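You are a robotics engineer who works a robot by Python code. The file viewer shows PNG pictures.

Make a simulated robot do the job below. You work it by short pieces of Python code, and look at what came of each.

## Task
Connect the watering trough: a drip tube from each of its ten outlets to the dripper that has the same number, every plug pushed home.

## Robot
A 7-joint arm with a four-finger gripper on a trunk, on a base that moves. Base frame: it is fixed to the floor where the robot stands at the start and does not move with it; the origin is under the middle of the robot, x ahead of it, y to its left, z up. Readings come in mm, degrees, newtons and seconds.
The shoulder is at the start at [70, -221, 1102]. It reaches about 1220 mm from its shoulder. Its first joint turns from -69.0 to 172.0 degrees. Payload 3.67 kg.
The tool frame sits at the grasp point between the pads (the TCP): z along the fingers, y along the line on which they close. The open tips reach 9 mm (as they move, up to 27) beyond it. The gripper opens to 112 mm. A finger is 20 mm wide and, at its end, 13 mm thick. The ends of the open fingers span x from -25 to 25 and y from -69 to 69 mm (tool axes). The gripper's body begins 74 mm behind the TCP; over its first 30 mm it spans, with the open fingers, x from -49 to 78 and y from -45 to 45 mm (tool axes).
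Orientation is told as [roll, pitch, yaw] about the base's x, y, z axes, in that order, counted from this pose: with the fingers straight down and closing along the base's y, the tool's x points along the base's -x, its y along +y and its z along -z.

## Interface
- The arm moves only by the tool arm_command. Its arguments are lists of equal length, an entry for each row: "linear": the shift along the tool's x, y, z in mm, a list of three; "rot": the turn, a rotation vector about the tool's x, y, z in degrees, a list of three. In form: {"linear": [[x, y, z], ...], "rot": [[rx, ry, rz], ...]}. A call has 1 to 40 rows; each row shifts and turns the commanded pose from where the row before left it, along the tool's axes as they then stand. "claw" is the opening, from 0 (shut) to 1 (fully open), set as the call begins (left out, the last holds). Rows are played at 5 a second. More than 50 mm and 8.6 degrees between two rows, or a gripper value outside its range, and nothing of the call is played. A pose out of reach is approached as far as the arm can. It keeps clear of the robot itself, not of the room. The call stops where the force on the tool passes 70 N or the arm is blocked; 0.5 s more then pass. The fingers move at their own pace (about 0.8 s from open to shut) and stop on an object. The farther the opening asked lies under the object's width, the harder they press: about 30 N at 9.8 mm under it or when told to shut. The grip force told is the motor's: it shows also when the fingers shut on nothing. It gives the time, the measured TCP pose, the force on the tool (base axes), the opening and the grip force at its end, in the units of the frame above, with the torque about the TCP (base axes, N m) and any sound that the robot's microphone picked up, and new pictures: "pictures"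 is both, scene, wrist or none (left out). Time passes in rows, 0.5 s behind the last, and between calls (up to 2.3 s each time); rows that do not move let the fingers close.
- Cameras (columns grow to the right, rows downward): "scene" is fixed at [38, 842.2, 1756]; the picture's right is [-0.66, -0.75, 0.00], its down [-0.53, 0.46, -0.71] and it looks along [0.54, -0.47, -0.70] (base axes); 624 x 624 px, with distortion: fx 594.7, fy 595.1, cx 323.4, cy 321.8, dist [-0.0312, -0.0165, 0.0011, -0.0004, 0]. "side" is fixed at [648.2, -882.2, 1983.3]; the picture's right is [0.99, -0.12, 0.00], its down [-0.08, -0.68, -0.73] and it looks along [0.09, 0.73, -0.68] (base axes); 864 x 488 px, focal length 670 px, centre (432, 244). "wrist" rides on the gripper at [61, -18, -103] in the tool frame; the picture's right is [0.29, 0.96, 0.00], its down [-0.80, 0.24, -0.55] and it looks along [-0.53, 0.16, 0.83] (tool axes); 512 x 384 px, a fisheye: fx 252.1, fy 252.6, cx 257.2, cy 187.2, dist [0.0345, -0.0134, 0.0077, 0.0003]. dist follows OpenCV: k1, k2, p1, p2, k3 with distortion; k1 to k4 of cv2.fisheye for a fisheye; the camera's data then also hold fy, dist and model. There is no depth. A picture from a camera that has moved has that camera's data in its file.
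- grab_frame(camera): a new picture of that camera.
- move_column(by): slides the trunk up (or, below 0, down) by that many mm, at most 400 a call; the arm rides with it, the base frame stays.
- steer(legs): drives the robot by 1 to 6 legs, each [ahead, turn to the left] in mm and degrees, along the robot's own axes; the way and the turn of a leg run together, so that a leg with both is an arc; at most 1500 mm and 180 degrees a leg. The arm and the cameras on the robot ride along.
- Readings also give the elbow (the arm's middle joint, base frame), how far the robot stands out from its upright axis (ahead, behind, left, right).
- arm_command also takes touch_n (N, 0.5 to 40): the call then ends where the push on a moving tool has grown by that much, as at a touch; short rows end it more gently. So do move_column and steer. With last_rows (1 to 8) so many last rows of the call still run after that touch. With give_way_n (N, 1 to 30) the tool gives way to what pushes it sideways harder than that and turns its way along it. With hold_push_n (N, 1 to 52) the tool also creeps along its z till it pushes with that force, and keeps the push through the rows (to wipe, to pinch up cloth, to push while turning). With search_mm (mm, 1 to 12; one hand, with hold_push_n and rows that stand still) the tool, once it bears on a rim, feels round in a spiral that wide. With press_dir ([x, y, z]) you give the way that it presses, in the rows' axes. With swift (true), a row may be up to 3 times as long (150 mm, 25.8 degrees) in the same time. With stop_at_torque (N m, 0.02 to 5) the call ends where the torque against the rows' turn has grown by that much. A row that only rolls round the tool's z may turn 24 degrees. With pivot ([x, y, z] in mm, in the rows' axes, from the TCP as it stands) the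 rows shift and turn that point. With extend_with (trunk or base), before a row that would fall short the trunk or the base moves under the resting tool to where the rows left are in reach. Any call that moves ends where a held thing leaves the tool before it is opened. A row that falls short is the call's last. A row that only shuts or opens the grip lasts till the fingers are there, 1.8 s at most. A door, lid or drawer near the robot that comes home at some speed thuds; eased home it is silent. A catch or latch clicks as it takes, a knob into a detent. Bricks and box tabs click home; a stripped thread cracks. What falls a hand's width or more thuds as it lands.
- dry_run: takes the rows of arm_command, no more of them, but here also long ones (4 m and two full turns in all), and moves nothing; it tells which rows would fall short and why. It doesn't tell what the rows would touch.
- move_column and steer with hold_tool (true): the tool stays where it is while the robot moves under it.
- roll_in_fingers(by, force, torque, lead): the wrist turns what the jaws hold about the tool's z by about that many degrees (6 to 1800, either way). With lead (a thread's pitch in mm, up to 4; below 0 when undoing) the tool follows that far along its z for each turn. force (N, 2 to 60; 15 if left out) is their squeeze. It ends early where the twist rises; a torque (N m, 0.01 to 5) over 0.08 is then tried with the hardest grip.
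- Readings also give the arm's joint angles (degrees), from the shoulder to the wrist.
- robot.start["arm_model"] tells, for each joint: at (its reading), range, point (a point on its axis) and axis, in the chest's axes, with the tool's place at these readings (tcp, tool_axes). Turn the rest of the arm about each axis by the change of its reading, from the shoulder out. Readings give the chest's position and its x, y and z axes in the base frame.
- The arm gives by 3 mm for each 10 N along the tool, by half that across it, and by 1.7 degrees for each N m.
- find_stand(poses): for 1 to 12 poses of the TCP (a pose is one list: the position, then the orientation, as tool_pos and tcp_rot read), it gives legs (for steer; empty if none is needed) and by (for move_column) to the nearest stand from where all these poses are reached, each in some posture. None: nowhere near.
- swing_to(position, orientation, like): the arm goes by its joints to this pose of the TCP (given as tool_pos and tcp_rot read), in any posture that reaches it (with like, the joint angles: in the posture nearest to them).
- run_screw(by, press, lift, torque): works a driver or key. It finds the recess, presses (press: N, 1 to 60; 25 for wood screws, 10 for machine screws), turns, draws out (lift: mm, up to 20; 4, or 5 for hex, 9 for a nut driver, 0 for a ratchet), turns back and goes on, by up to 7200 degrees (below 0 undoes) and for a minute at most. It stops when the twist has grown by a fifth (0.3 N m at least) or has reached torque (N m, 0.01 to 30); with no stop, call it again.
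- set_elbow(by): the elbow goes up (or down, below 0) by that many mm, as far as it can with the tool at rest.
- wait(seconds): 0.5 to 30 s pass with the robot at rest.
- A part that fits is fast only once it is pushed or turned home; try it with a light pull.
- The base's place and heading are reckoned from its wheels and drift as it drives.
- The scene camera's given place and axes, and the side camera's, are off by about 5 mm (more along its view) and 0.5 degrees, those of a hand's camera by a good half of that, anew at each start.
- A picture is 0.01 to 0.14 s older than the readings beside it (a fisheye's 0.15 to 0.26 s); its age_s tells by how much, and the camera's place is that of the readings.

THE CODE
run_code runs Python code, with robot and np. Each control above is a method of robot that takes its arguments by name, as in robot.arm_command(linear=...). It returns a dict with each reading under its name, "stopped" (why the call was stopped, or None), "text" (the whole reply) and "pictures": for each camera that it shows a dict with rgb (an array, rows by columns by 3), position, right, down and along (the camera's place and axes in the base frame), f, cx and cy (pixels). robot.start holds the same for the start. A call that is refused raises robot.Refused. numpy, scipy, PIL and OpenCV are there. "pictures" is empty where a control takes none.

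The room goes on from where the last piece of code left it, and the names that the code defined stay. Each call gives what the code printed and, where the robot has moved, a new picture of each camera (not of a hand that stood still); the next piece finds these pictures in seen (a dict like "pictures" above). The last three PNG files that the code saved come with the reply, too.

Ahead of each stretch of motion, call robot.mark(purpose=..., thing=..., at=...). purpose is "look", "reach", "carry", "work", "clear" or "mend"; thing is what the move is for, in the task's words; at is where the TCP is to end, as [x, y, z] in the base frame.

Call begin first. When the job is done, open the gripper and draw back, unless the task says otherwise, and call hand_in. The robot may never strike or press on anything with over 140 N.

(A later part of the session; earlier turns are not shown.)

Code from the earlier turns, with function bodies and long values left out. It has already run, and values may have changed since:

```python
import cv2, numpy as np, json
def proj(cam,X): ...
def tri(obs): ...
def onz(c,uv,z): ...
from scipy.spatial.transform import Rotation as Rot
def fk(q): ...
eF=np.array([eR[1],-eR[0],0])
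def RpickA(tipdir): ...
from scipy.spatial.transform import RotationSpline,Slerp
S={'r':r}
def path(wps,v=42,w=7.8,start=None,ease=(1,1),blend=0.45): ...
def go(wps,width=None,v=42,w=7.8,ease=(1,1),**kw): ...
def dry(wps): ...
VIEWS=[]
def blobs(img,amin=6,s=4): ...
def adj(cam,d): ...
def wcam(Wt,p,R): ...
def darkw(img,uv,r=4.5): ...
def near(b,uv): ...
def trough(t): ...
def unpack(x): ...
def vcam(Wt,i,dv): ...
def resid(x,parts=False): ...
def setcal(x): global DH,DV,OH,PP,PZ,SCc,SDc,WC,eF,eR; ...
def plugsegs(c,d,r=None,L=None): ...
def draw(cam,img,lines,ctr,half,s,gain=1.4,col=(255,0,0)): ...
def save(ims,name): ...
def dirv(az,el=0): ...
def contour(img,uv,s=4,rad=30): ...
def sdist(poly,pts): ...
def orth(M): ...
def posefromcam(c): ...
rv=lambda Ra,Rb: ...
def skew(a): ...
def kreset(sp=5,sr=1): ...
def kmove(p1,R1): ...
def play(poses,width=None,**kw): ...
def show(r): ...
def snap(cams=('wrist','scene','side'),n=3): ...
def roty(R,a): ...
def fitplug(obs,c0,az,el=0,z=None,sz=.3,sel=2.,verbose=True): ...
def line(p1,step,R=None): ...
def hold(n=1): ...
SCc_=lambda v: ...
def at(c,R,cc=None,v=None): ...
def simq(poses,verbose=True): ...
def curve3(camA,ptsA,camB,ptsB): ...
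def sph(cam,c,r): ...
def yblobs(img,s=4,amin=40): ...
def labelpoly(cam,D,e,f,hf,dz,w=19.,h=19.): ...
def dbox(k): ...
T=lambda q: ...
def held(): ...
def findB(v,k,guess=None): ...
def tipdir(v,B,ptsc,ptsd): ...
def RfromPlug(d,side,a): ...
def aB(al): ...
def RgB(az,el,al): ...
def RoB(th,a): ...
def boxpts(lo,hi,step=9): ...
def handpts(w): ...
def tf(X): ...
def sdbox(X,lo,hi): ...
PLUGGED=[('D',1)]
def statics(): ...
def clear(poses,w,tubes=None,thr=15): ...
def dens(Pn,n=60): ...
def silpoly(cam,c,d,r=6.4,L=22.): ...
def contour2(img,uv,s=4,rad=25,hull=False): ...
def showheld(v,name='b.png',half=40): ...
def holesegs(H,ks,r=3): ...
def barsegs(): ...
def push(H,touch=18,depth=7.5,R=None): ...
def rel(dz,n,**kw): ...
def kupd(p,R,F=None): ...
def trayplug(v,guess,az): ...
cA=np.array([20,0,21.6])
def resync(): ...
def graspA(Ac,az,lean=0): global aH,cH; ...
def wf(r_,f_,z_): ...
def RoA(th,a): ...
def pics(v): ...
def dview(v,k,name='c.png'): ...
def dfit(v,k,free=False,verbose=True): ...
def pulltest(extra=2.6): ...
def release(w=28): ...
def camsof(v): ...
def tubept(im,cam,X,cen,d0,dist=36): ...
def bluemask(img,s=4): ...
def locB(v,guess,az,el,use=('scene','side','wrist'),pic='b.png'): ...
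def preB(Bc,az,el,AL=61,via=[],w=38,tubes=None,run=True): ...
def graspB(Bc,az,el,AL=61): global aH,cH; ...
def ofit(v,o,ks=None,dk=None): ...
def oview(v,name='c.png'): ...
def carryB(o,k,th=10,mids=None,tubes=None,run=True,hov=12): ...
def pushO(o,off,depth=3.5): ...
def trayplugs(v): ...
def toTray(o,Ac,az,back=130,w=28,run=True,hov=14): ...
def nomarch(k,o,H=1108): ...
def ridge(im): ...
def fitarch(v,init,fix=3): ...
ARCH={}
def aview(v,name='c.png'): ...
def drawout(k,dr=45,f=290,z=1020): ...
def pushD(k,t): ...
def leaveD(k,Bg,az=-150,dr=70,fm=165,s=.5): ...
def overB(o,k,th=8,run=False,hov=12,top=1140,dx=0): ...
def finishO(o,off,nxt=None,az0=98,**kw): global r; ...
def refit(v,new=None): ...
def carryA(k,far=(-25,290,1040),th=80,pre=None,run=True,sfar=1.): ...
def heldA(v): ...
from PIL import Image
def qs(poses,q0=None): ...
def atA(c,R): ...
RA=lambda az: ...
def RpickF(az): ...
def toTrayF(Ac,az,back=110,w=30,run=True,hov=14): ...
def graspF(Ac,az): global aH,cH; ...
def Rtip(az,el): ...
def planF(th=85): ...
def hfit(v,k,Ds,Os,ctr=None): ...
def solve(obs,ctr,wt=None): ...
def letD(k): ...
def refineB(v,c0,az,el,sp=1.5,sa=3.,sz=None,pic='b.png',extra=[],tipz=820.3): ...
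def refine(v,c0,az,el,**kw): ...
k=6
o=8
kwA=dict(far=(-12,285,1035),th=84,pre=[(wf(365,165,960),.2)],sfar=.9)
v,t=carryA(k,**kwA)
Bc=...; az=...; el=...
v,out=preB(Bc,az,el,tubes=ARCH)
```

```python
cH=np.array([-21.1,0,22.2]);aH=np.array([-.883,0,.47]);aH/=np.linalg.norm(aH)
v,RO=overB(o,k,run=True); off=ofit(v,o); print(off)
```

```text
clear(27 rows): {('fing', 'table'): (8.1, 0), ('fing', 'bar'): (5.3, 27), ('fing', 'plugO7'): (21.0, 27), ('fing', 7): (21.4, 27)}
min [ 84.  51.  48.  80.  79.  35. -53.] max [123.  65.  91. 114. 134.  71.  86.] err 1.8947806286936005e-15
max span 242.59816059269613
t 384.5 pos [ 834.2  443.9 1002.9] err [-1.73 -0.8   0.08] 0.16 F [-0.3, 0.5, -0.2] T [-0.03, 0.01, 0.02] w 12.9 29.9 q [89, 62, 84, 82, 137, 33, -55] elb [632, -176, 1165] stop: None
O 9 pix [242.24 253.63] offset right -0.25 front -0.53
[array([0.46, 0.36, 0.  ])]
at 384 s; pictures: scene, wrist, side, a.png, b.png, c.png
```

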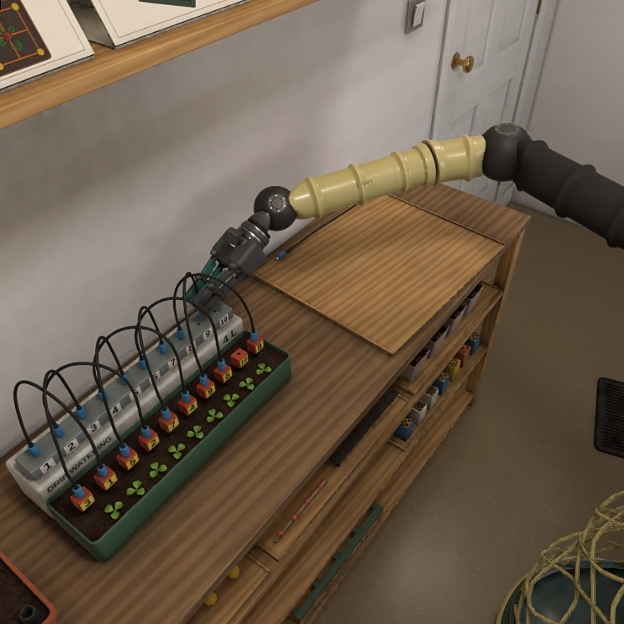

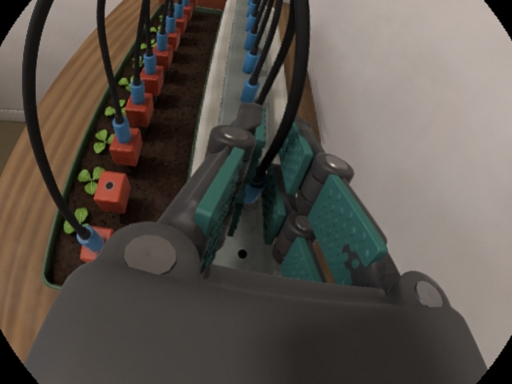

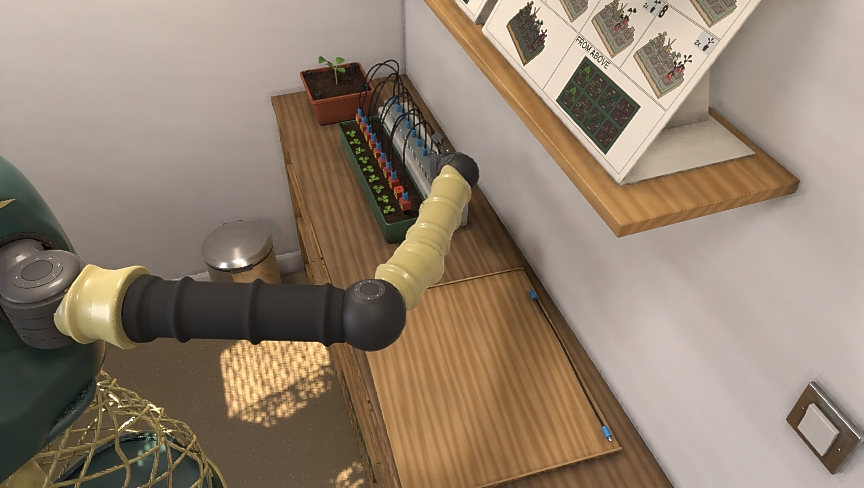

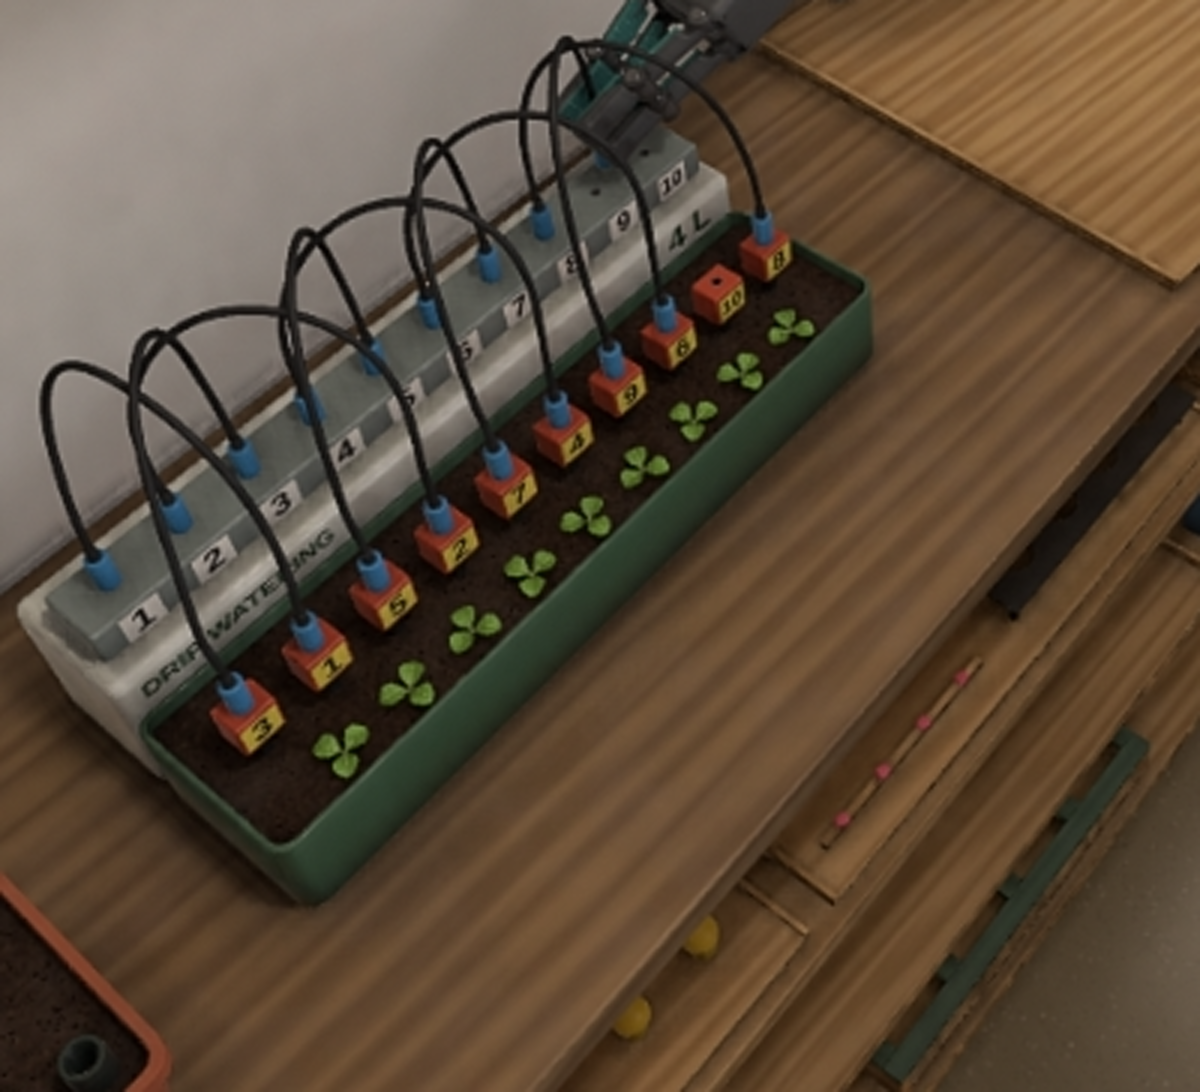

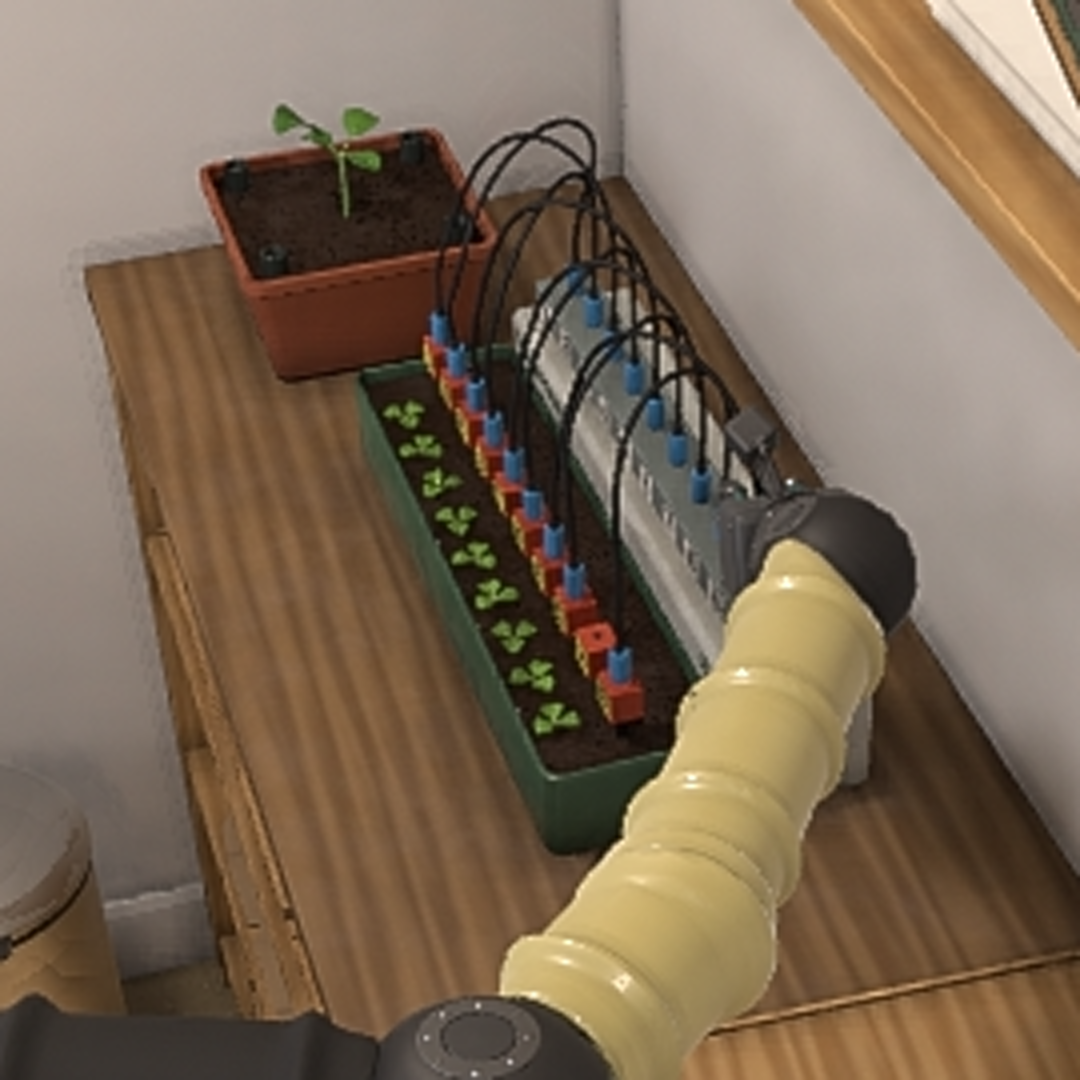

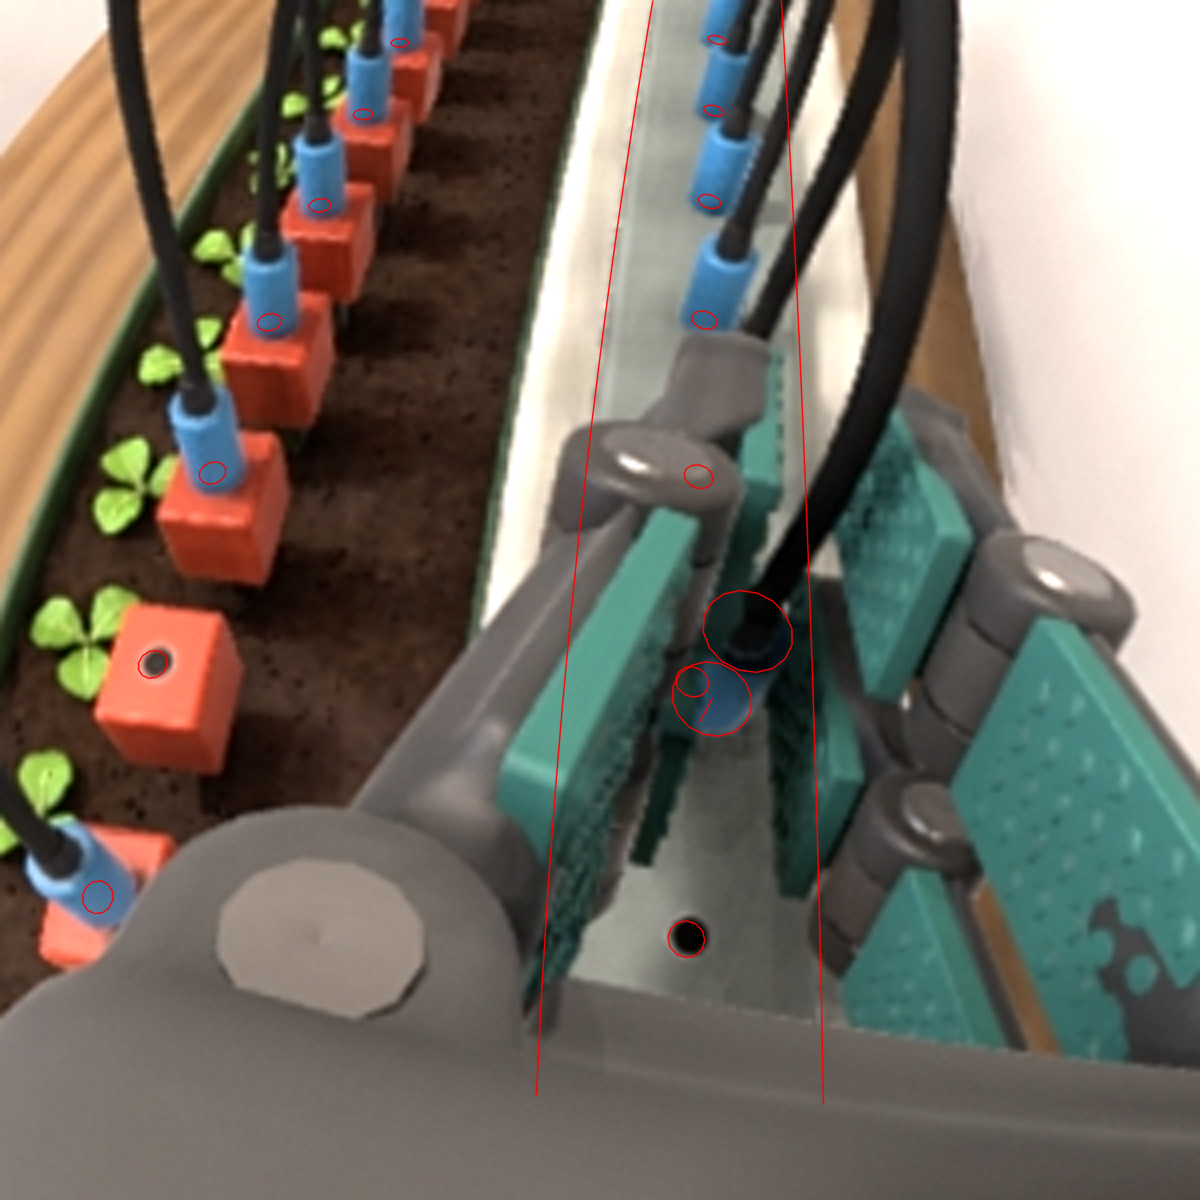

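```python
Image.fromarray(v['scene']['rgb'][0:50,395:445]).resize((900,900),Image.BICUBIC).save('a.png')
Image.fromarray(v['side']['rgb'][370:480,764:864]).resize((900,990),Image.BICUBIC).save('b.png')
A9,az9=trayplug(VIEWS[-4] if 'side' in VIEWS[-4] else v,(1010,122),99) if False else (np.array([1010.,122.1,834.6]),98.9)
def rollx(R,a): return R@Rot.from_euler('x',a,degrees=True).as_matrix()
for a in (0,-6,6,8):
    Rg=rollx(RpickA(dirv(az9)),a);pg=A9-Rg@cA;H=handpts(20)
    print(a,{n:tf(pg+h@Rg.T)[:,1].min().round(1) for n,h in H.items()},'low',(pg+H['fing']@Rg.T)[:,2].min().round(1))
vv=[x for x in VIEWS if 'wc' in x and abs(x['est'][0][0]-944)<6 and x['est'][0][2]<860][-1]
Image.fromarray(vv['wrist']['rgb'][0:300,312:512]).resize((800,1200),Image.BICUBIC).save('c.png')
for uv in [(445,20),(438,100),(412,180),(390,240)]: print(uv,tf(onz(vv['wc'],np.array(uv,float),821)).round(1))
print(refine(vv,A9,az9,0,sz=.7,sa=2,pic=None))
```

```text
0 {'fing': np.float64(-238.6), 'body': np.float64(-244.7), 'cam': np.float64(-200.4), 'wrist': np.float64(-247.7)} low 829.7
-6 {'fing': np.float64(-228.1), 'body': np.float64(-234.2), 'cam': np.float64(-188.4), 'wrist': np.float64(-222.1)} low 827.3
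6 {'fing': np.float64(-248.7), 'body': np.float64(-261.3), 'cam': np.float64(-215.7), 'wrist': np.float64(-272.8)} low 827.3
8 {'fing': np.float64(-252.0), 'body': np.float64(-266.7), 'cam': np.float64(-220.8), 'wrist': np.float64(-281.0)} low 826.5
(445, 20) [ 437.3 -246.2  821. ]
(438, 100) [ 487.6 -250.   821. ]
(412, 180) [ 547.3 -245.8  821. ]
(390, 240) [ 607.5 -245.7  821. ]
refined [1009.57  122.65  834.66  100.88   -4.      0.  ] shift [-0.43  0.55  0.06] res 0.46
(array([1009.57,  122.65,  834.66]), np.float64(100.88430267456421), np.float64(-3.9996272061475255))
at 384 s; pictures: a.png, b.png, c.png
```

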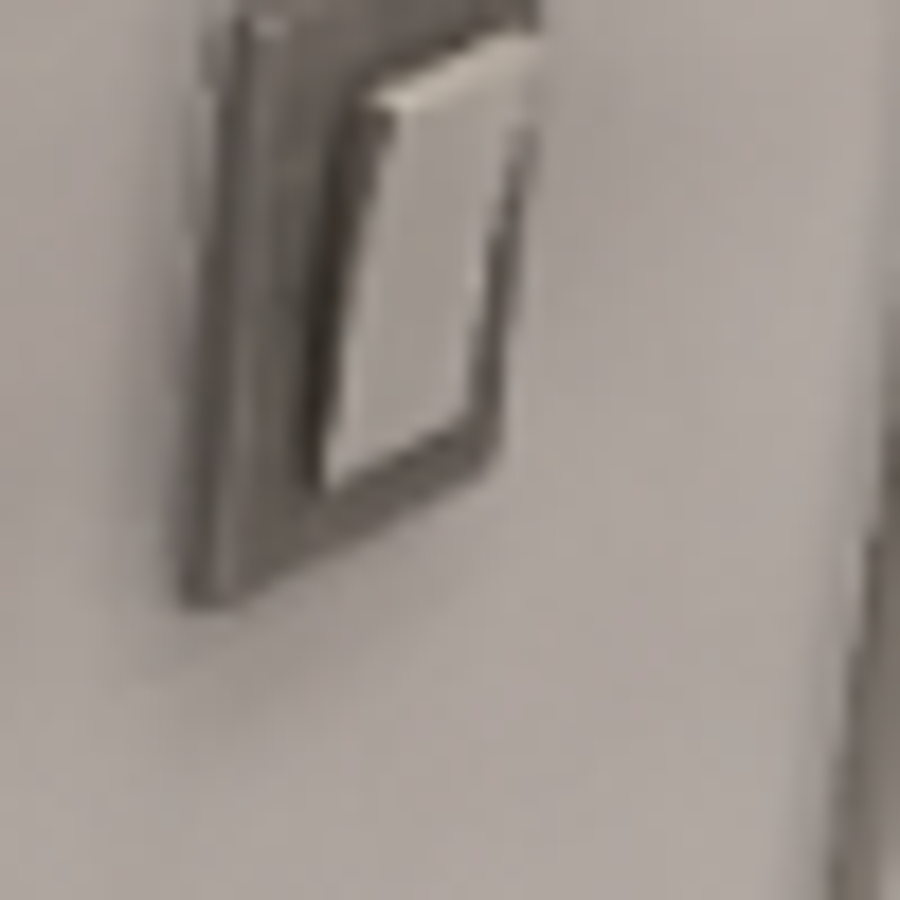

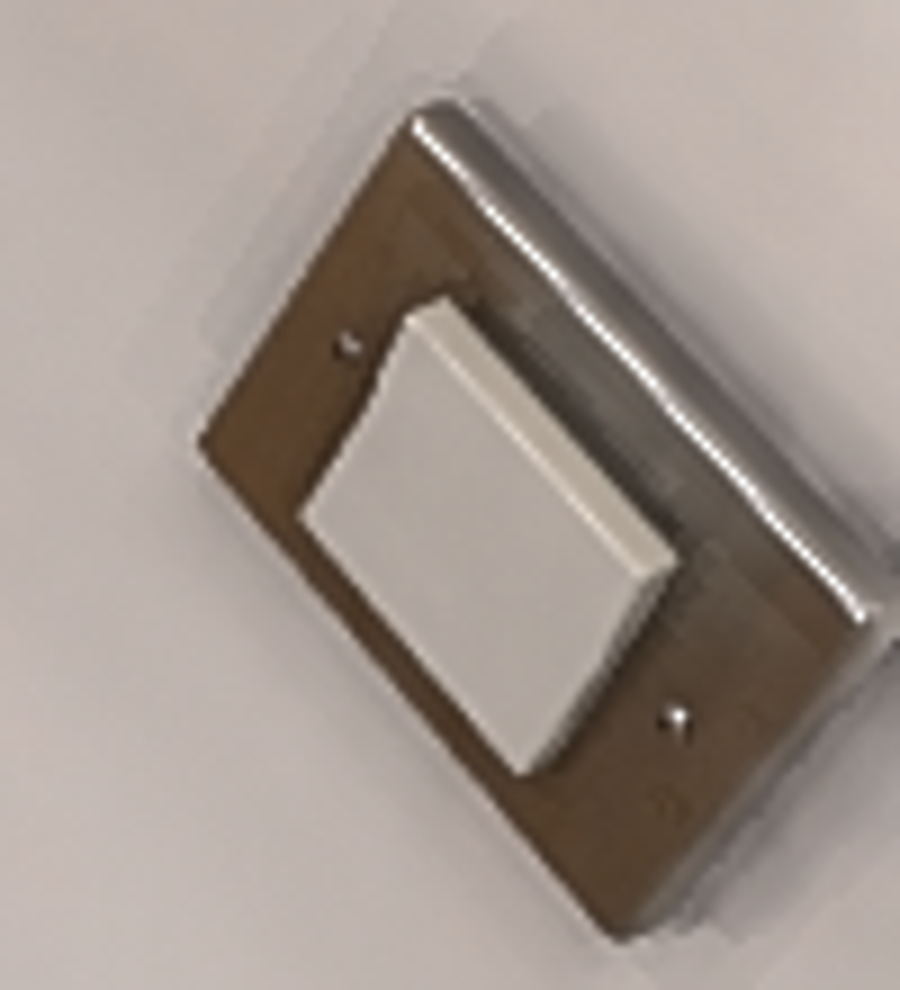

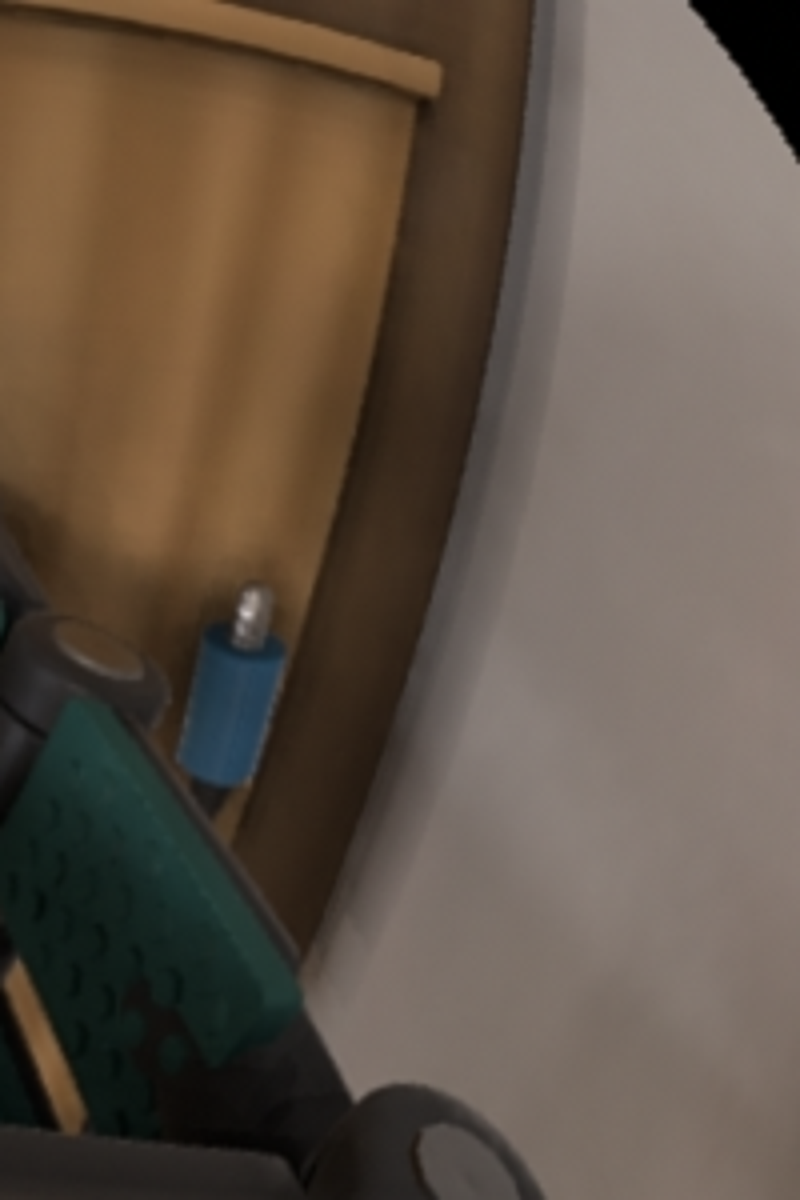

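```python
for sc,sd in [((230,605),(197,440)),((497,462),(618,943)),((385,105),(408,318)),((330,490),(298,515)),((470,415),(522,778))]:
    X=tri([(SCc,np.array([395+sc[0]/18-.5,sc[1]/18-.5])),(SDc,np.array([764+sd[0]/9-.5,370+sd[1]/9-.5]))]);print(tf(X[0]).round(1),np.round(X[1],1))
```

```text
[1146.  -232.5 1201.8] [1. 1.]
[1230.1 -232.2 1201.3] [0.3 0.3]
[1165.7 -223.3 1268.8] [1. 1.]
[1165.9 -227.7 1214.4] [0.8 0.8]
[1209.8 -227.7 1214.3] [0.6 0.6]
at 384 s; pictures: none, as the robot has not moved
```

```python
cL=np.array([20.,0,22.9]);ROLL=-5.5
def toTrayL(Ac,az,back=110,w=21,run=True,hov=14):
    Rg=rollx(RpickA(dirv(az)),ROLL);pg=np.r_[Ac[:2],834.6]-Rg@cL
    Rm=Slerp([0,1],Rot.from_matrix([S['R'],Rg]));p1=S['p']-back*S['R'][:,2]
    wps=[(S['p']-35*S['R'][:,2],S['R'],24),(p1,S['R']),((p1+pg)/2*[1,1,0]+[0,0,1015]+12*eF,Rm(.55).as_matrix()),(pg-70*Rg[:,2]+10*eF,Rg),(pg-hov*Rg[:,2],Rg,18)]
    clear(path(wps+[(pg,Rg)]),w,thr=30);simq(path(wps))
    if not run:dry(wps);return
    robot.mark(purpose='reach',thing='last drip tube on the tray',at=[float(t) for t in pg])
    r=go(wps,width=w);v=snap();pics(v)
    A2,az,el=refine(v,np.r_[Ac[:2],834.6],az,0,sz=.7,sa=1.5,pic='c.png');print('in tool',S['R'].T@(A2-S['p']));return v,A2,az
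toTrayL(A9,99.5,run=False)
n0=len(PLUGGED)
finishO(o,off[0])
if len(PLUGGED)>n0:
    v,Ac,az=toTrayL(np.array([1009.7,122.5,834.6]),99.5)
    refit(v,(k,o))
```

```text
clear(17 rows): {('fing', 'bar'): (23.5, 0), ('body', 'wall'): (15.0, 17), ('fing', 'wall'): (21.1, 17), ('fing', 'table'): (7.8, 17), ('wrist', 'wall'): (25.6, 17)}
min [ 88.  63.  69.  63.  94.  34. -55.] max [101.  72.  89.  87. 136.  78. -46.] err 1.5158245029548805e-15
every row is in reach
t 387.7 pos [834.2 454.5 984.7] err [ 0.39 -2.26  7.38] 0.5 F [0.2, 0.1, 14.5] T [0.08, -0.01, 0.03] w 12.9 29.9 q [87, 61, 85, 81, 138, 32, -57] elb [633, -166, 1154] stop: None
    heard: snap
plug centre: right 2.1 front -0.1 up 11.0 F right -0.1 front -0.2 up 14.5
t 388.5 pos [834.4 455.  984.8] err [ 0.59 -1.76 -2.9 ] 0.14 F [-2.4, -4.5, -4.4] T [-0.19, 0.12, 0.05] w 12.9 29.6 q [87, 61, 85, 81, 138, 32, -56] elb [634, -166, 1158] stop: None
pull 4.4 N, rose 0.1
t 389.5 pos [833.  457.2 983.9] err [-0.83  0.44 -3.79] 0.12 F [0.4, -0.7, 0.2] T [-0.03, 0.02, -0.03] w 27.5 0.0 q [87, 61, 85, 81, 138, 32, -56] elb [634, -166, 1158] stop: None
    mean force: [0.1, -0.75, -0.76]
clear(17 rows): {('fing', 'tank'): (28.4, 0), ('fing', 'bar'): (4.4, 0), ('fing', 'plugO7'): (19.9, 0), ('fing', 'plugO8'): (3.4, 0), ('body', 'wall'): (15.3, 17), ('fing', 'wall'): (21.4, 17), ('fing', 'table'): (7.8, 17), ('wrist', 'wall'): (25.8, 17)}
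min [ 86.  61.  69.  63.  94.  33. -56.] max [101.  71.  89.  86. 137.  78. -45.] err 1.7053025658242404e-15
t 393.6 pos [1009.7  101.7  876.1] err [ 0.19 -0.49  4.77] 0.28 F [0.7, 0.0, 0.6] T [-0.02, -0.01, 0.03] w 21.0 0.0 q [100, 65, 64, 64, 98, 72, -53] elb [625, -203, 1201] stop: None
refined [1008.38  122.28  834.57  102.04    0.89    0.26] shift [-1.32 -0.22 -0.03] res 0.26
in tool [19.75 -2.24 40.57]
at 394 s; pictures: scene, wrist, side, a.png, b.png, c.png
```

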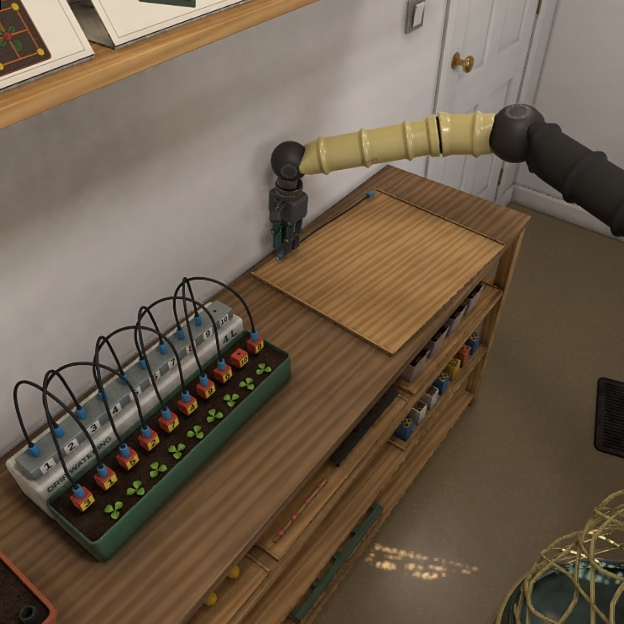

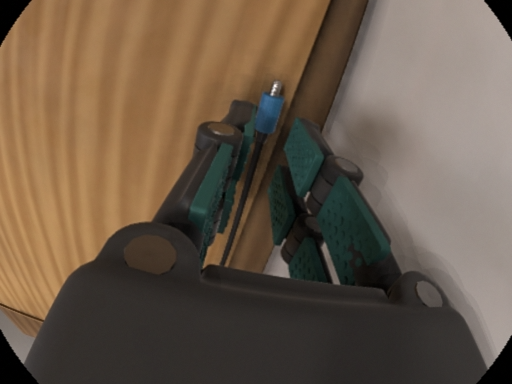

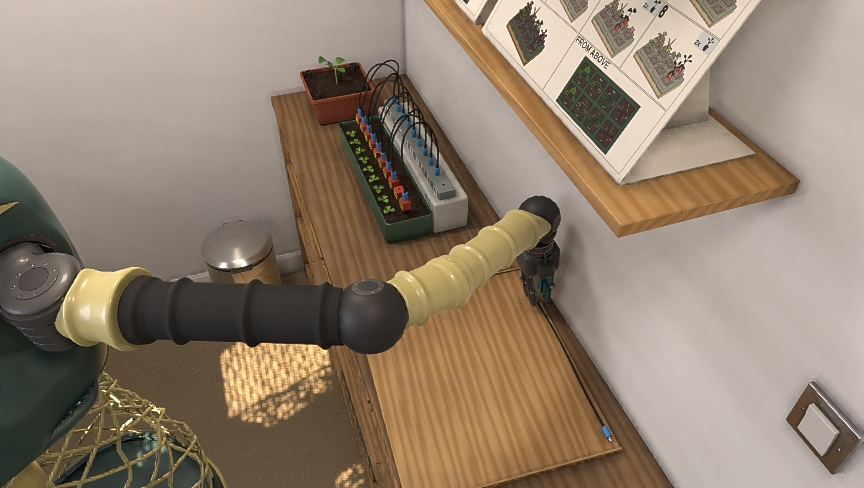

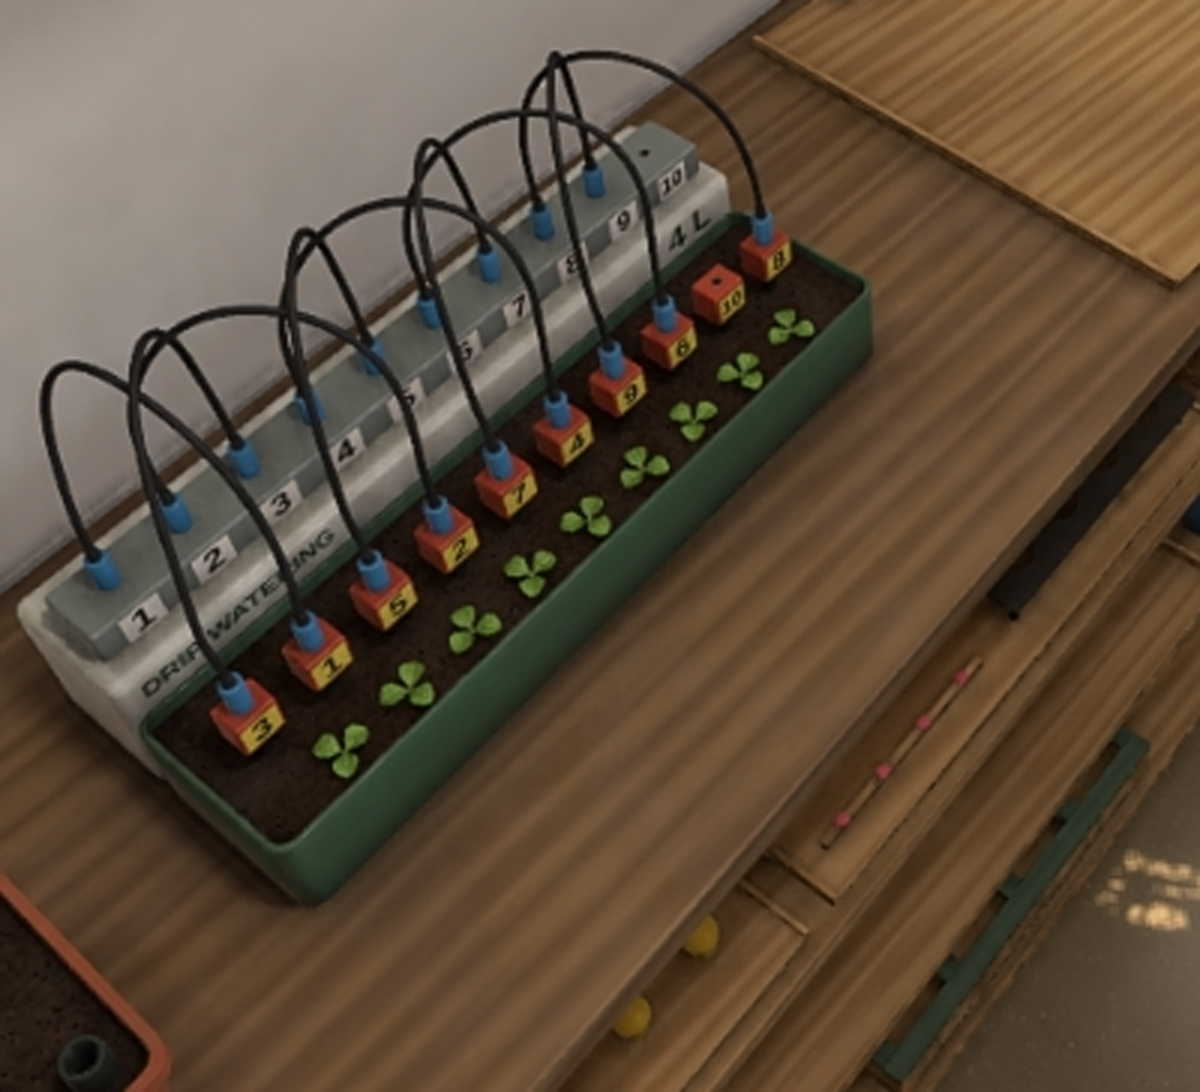

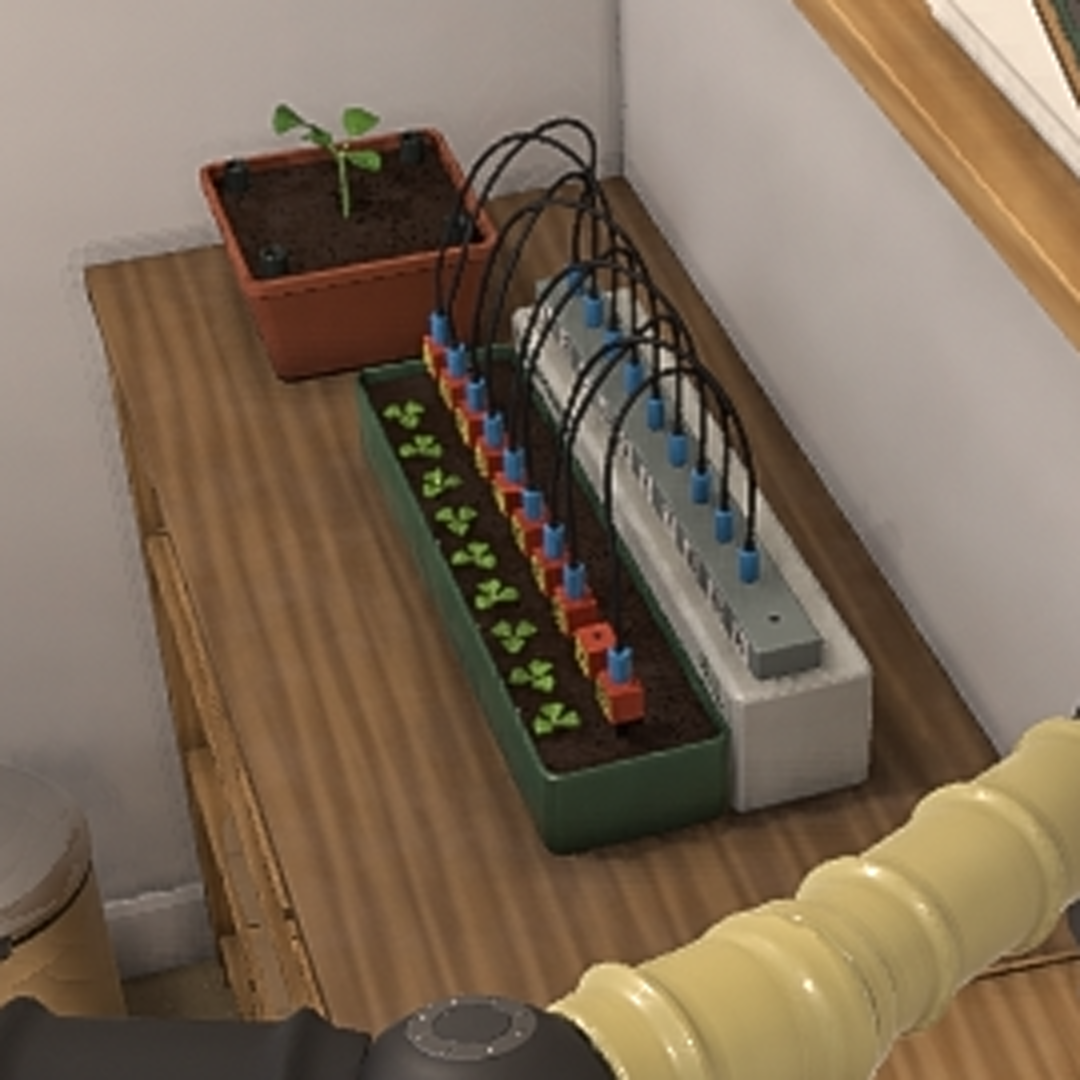

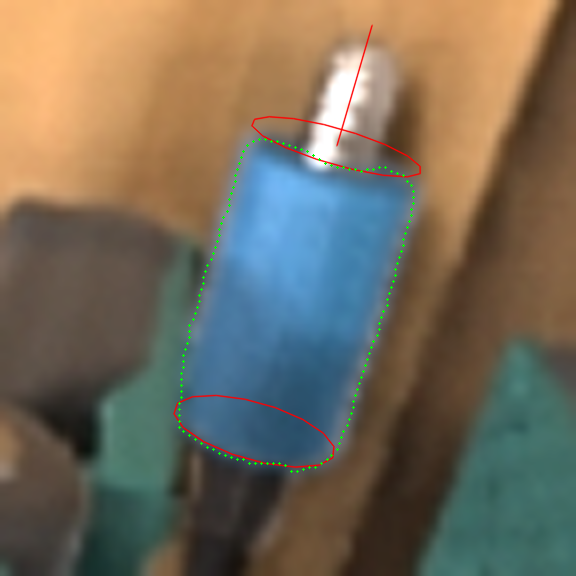

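```python
Ac=np.array([1008.6,122.3,834.6]);az=100.5
Rg=rollx(RpickA(dirv(az)),ROLL);pg=Ac-Rg@cL
r=play(line(pg,5,Rg))
v=snap(('wrist',));A2,az2,el2=refine(v,Ac,az,0,sz=.7,sa=1.,pic=None)
cH=S['R'].T@(A2-S['p']);aH=S['R'].T@dirv(az2,0);print('in tool',cH,aH)
if 20<cH[2]<24.2 and abs(cH[1])<3 and np.linalg.norm(r['ft_force'])<8:
    r=play(hold(1),width=0)
    cH[1]=0;aH[1]=0;aH/=np.linalg.norm(aH)
    v2=snap(('wrist',))
    save([draw(WC,vv['wrist']['rgb'],plugsegs(cH,aH,6.2,22.4),proj(WC,cH),36,8,gain=1.8) for vv in(v,v2)],'b.png')
    hx=heldA(v2);print(hx,cH)
```

```text
t 394.9 pos [1008.9  101.6  858. ] err [-1.19 -0.63  0.61] 0.41 F [-0.2, -0.8, 0.3] T [0.0, 0.05, 0.01] w 21.0 0.1 q [98, 64, 64, 63, 99, 71, -56] elb [625, -198, 1193] stop: None
refined [1009.05  121.97  834.95  102.22   -0.31   -0.04] shift [ 0.45 -0.33  0.35] res 0.54
in tool [19.62  0.45 22.36] [ 1.   -0.03 -0.  ]
t 395.5 pos [1010.8  101.2  858.5] err [ 0.73 -1.03  1.32] 0.32 F [0.3, -0.3, 0.5] T [0.0, -0.04, 0.0] w 12.9 30.3 q [98, 64, 64, 63, 98, 71, -55] elb [625, -198, 1194] stop: None
    mean force: [-0.09, -0.27, -0.14]
19.8000000000001 [19.62  0.   22.36]
at 396 s; pictures: scene, wrist, side, b.png
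```

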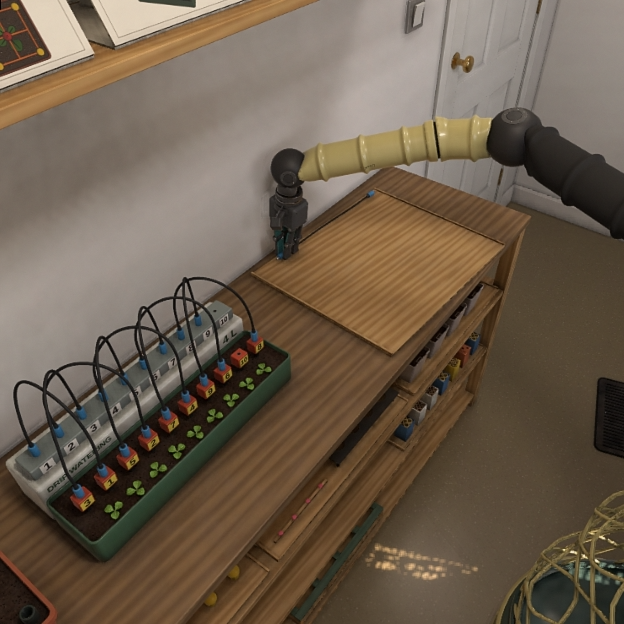

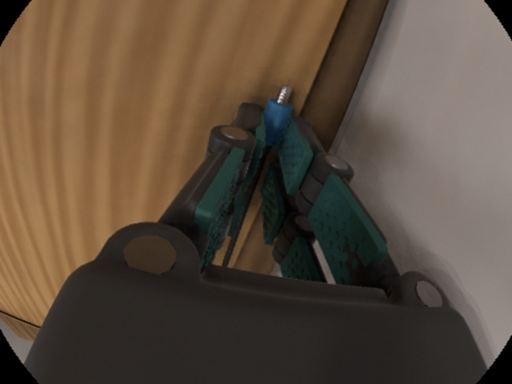

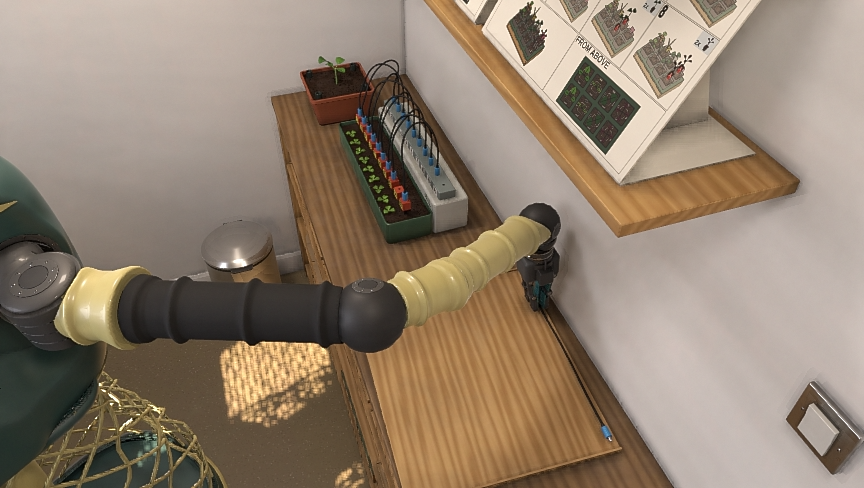

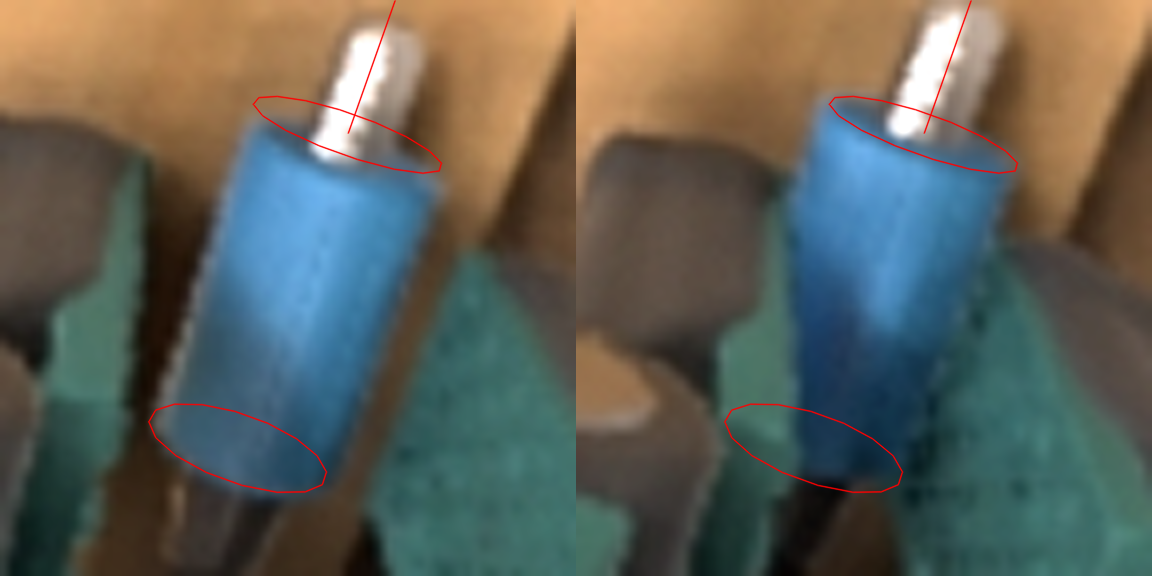

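```python
cH[0]=20.4
k=8;o=9
kwA=dict(far=(-25,265,1030),th=84,pre=[(wf(405,125,955),.16)],sfar=.72)
carryA(k,run=False,**kwA)
for j in (5,7,8): print(j,tf(ARCH[j])[::max(1,len(ARCH[j])//10)].round())
```

```text
clear(33 rows): {('fing', 'table'): (8.1, 0)}
min [ 99.   9.  11.  63.  26.  72. -55.] max [129.  75.  64. 131.  98. 103.  -8.] err 1.1368683772161603e-15
every row is in reach
5 [[ 115.    0.  947.]
 [ 115.   -1.  990.]
 [ 113.    0. 1032.]
 [  87.  -24. 1053.]
 [  73.  -44. 1082.]
 [  62.  -36. 1119.]
 [  30.  -56. 1108.]
 [  33.  -83. 1076.]
 [  37. -106. 1042.]
 [  23. -105. 1003.]]
7 [[ 207.    0.  947.]
 [ 205.   -2.  983.]
 [ 196.   -1. 1018.]
 [ 183.   -3. 1052.]
 [ 166.  -16. 1082.]
 [ 148.  -43. 1097.]
 [ 134.  -75. 1088.]
 [ 126.  -97. 1061.]
 [ 110.  -95. 1029.]
 [ 108.  -93.  995.]]
8 [[  69.    0.  947.]
 [  67.   -4.  983.]
 [  72.  -14. 1017.]
 [  80.  -27. 1051.]
 [  95.  -23. 1082.]
 [ 113.  -45. 1103.]
 [ 130.  -74. 1093.]
 [ 146.  -91. 1066.]
 [ 150.  -91. 1030.]
 [ 155.  -94.  995.]]
at 396 s; pictures: scene, wrist, side
```

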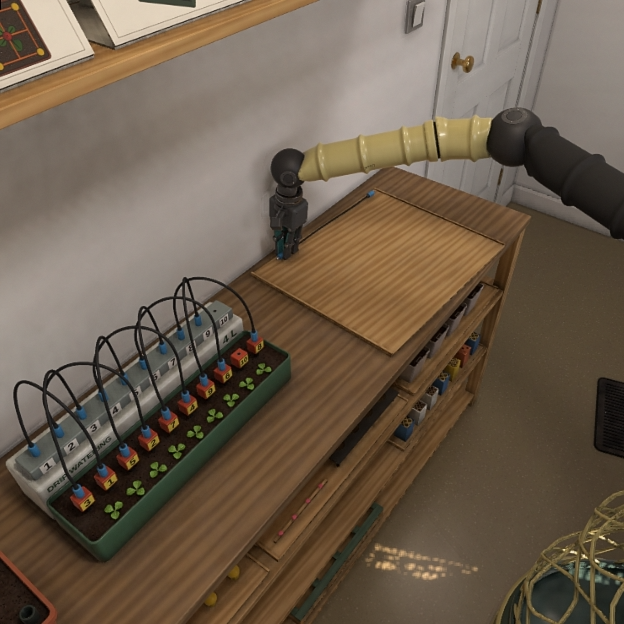

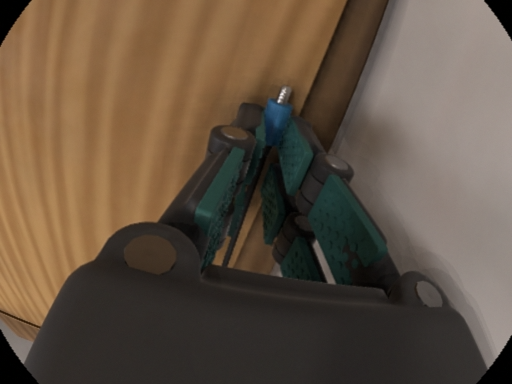

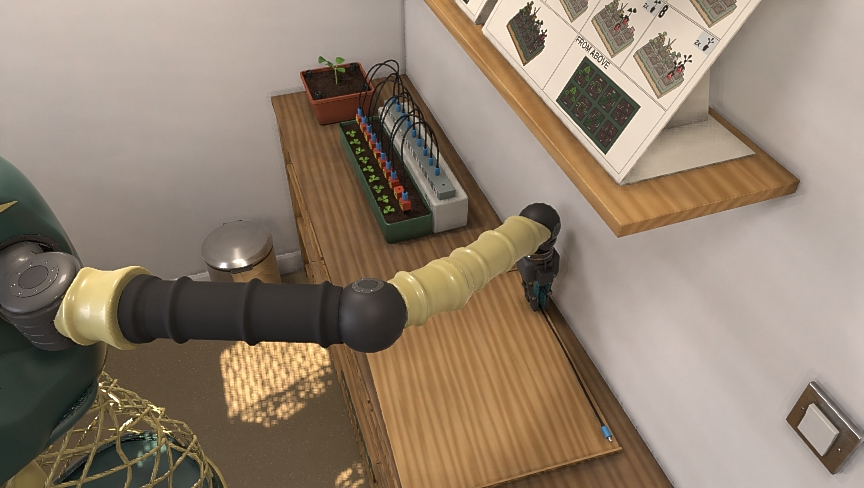

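```python
v,t=carryA(k,**kwA)
b=blobs(v['side']['rgb'],10);b=[tf(onz(SDc,q[:2],835)) for q in b];print([q.round() for q in b if q[0]>250])
```

```text
clear(33 rows): {('fing', 'table'): (8.1, 0)}
min [ 99.   9.  11.  63.  26.  72. -55.] max [129.  75.  64. 131.  98. 103.  -8.] err 1.1368683772161603e-15
every row is in reach
t 403.2 pos [712.4 433.8 972.4] err [ 1.12 -3.43  0.2 ] 0.15 F [0.6, 0.1, -0.8] T [0.05, 0.01, 0.01] w 12.9 29.7 q [123, 10, 10, 112, 25, 86, -17] elb [488, 191, 1424] stop: None
labels [6, 7, 8, 9] offset right 0.58 front -0.39 up -0.94 [ 0.3   0.02 -0.08  0.27 -0.  ] res 0.15
B? [array([356., 120., 835.])]
[array([356., 120., 835.])]
at 403 s; pictures: scene, wrist, side, a.png, b.png, c.png
```

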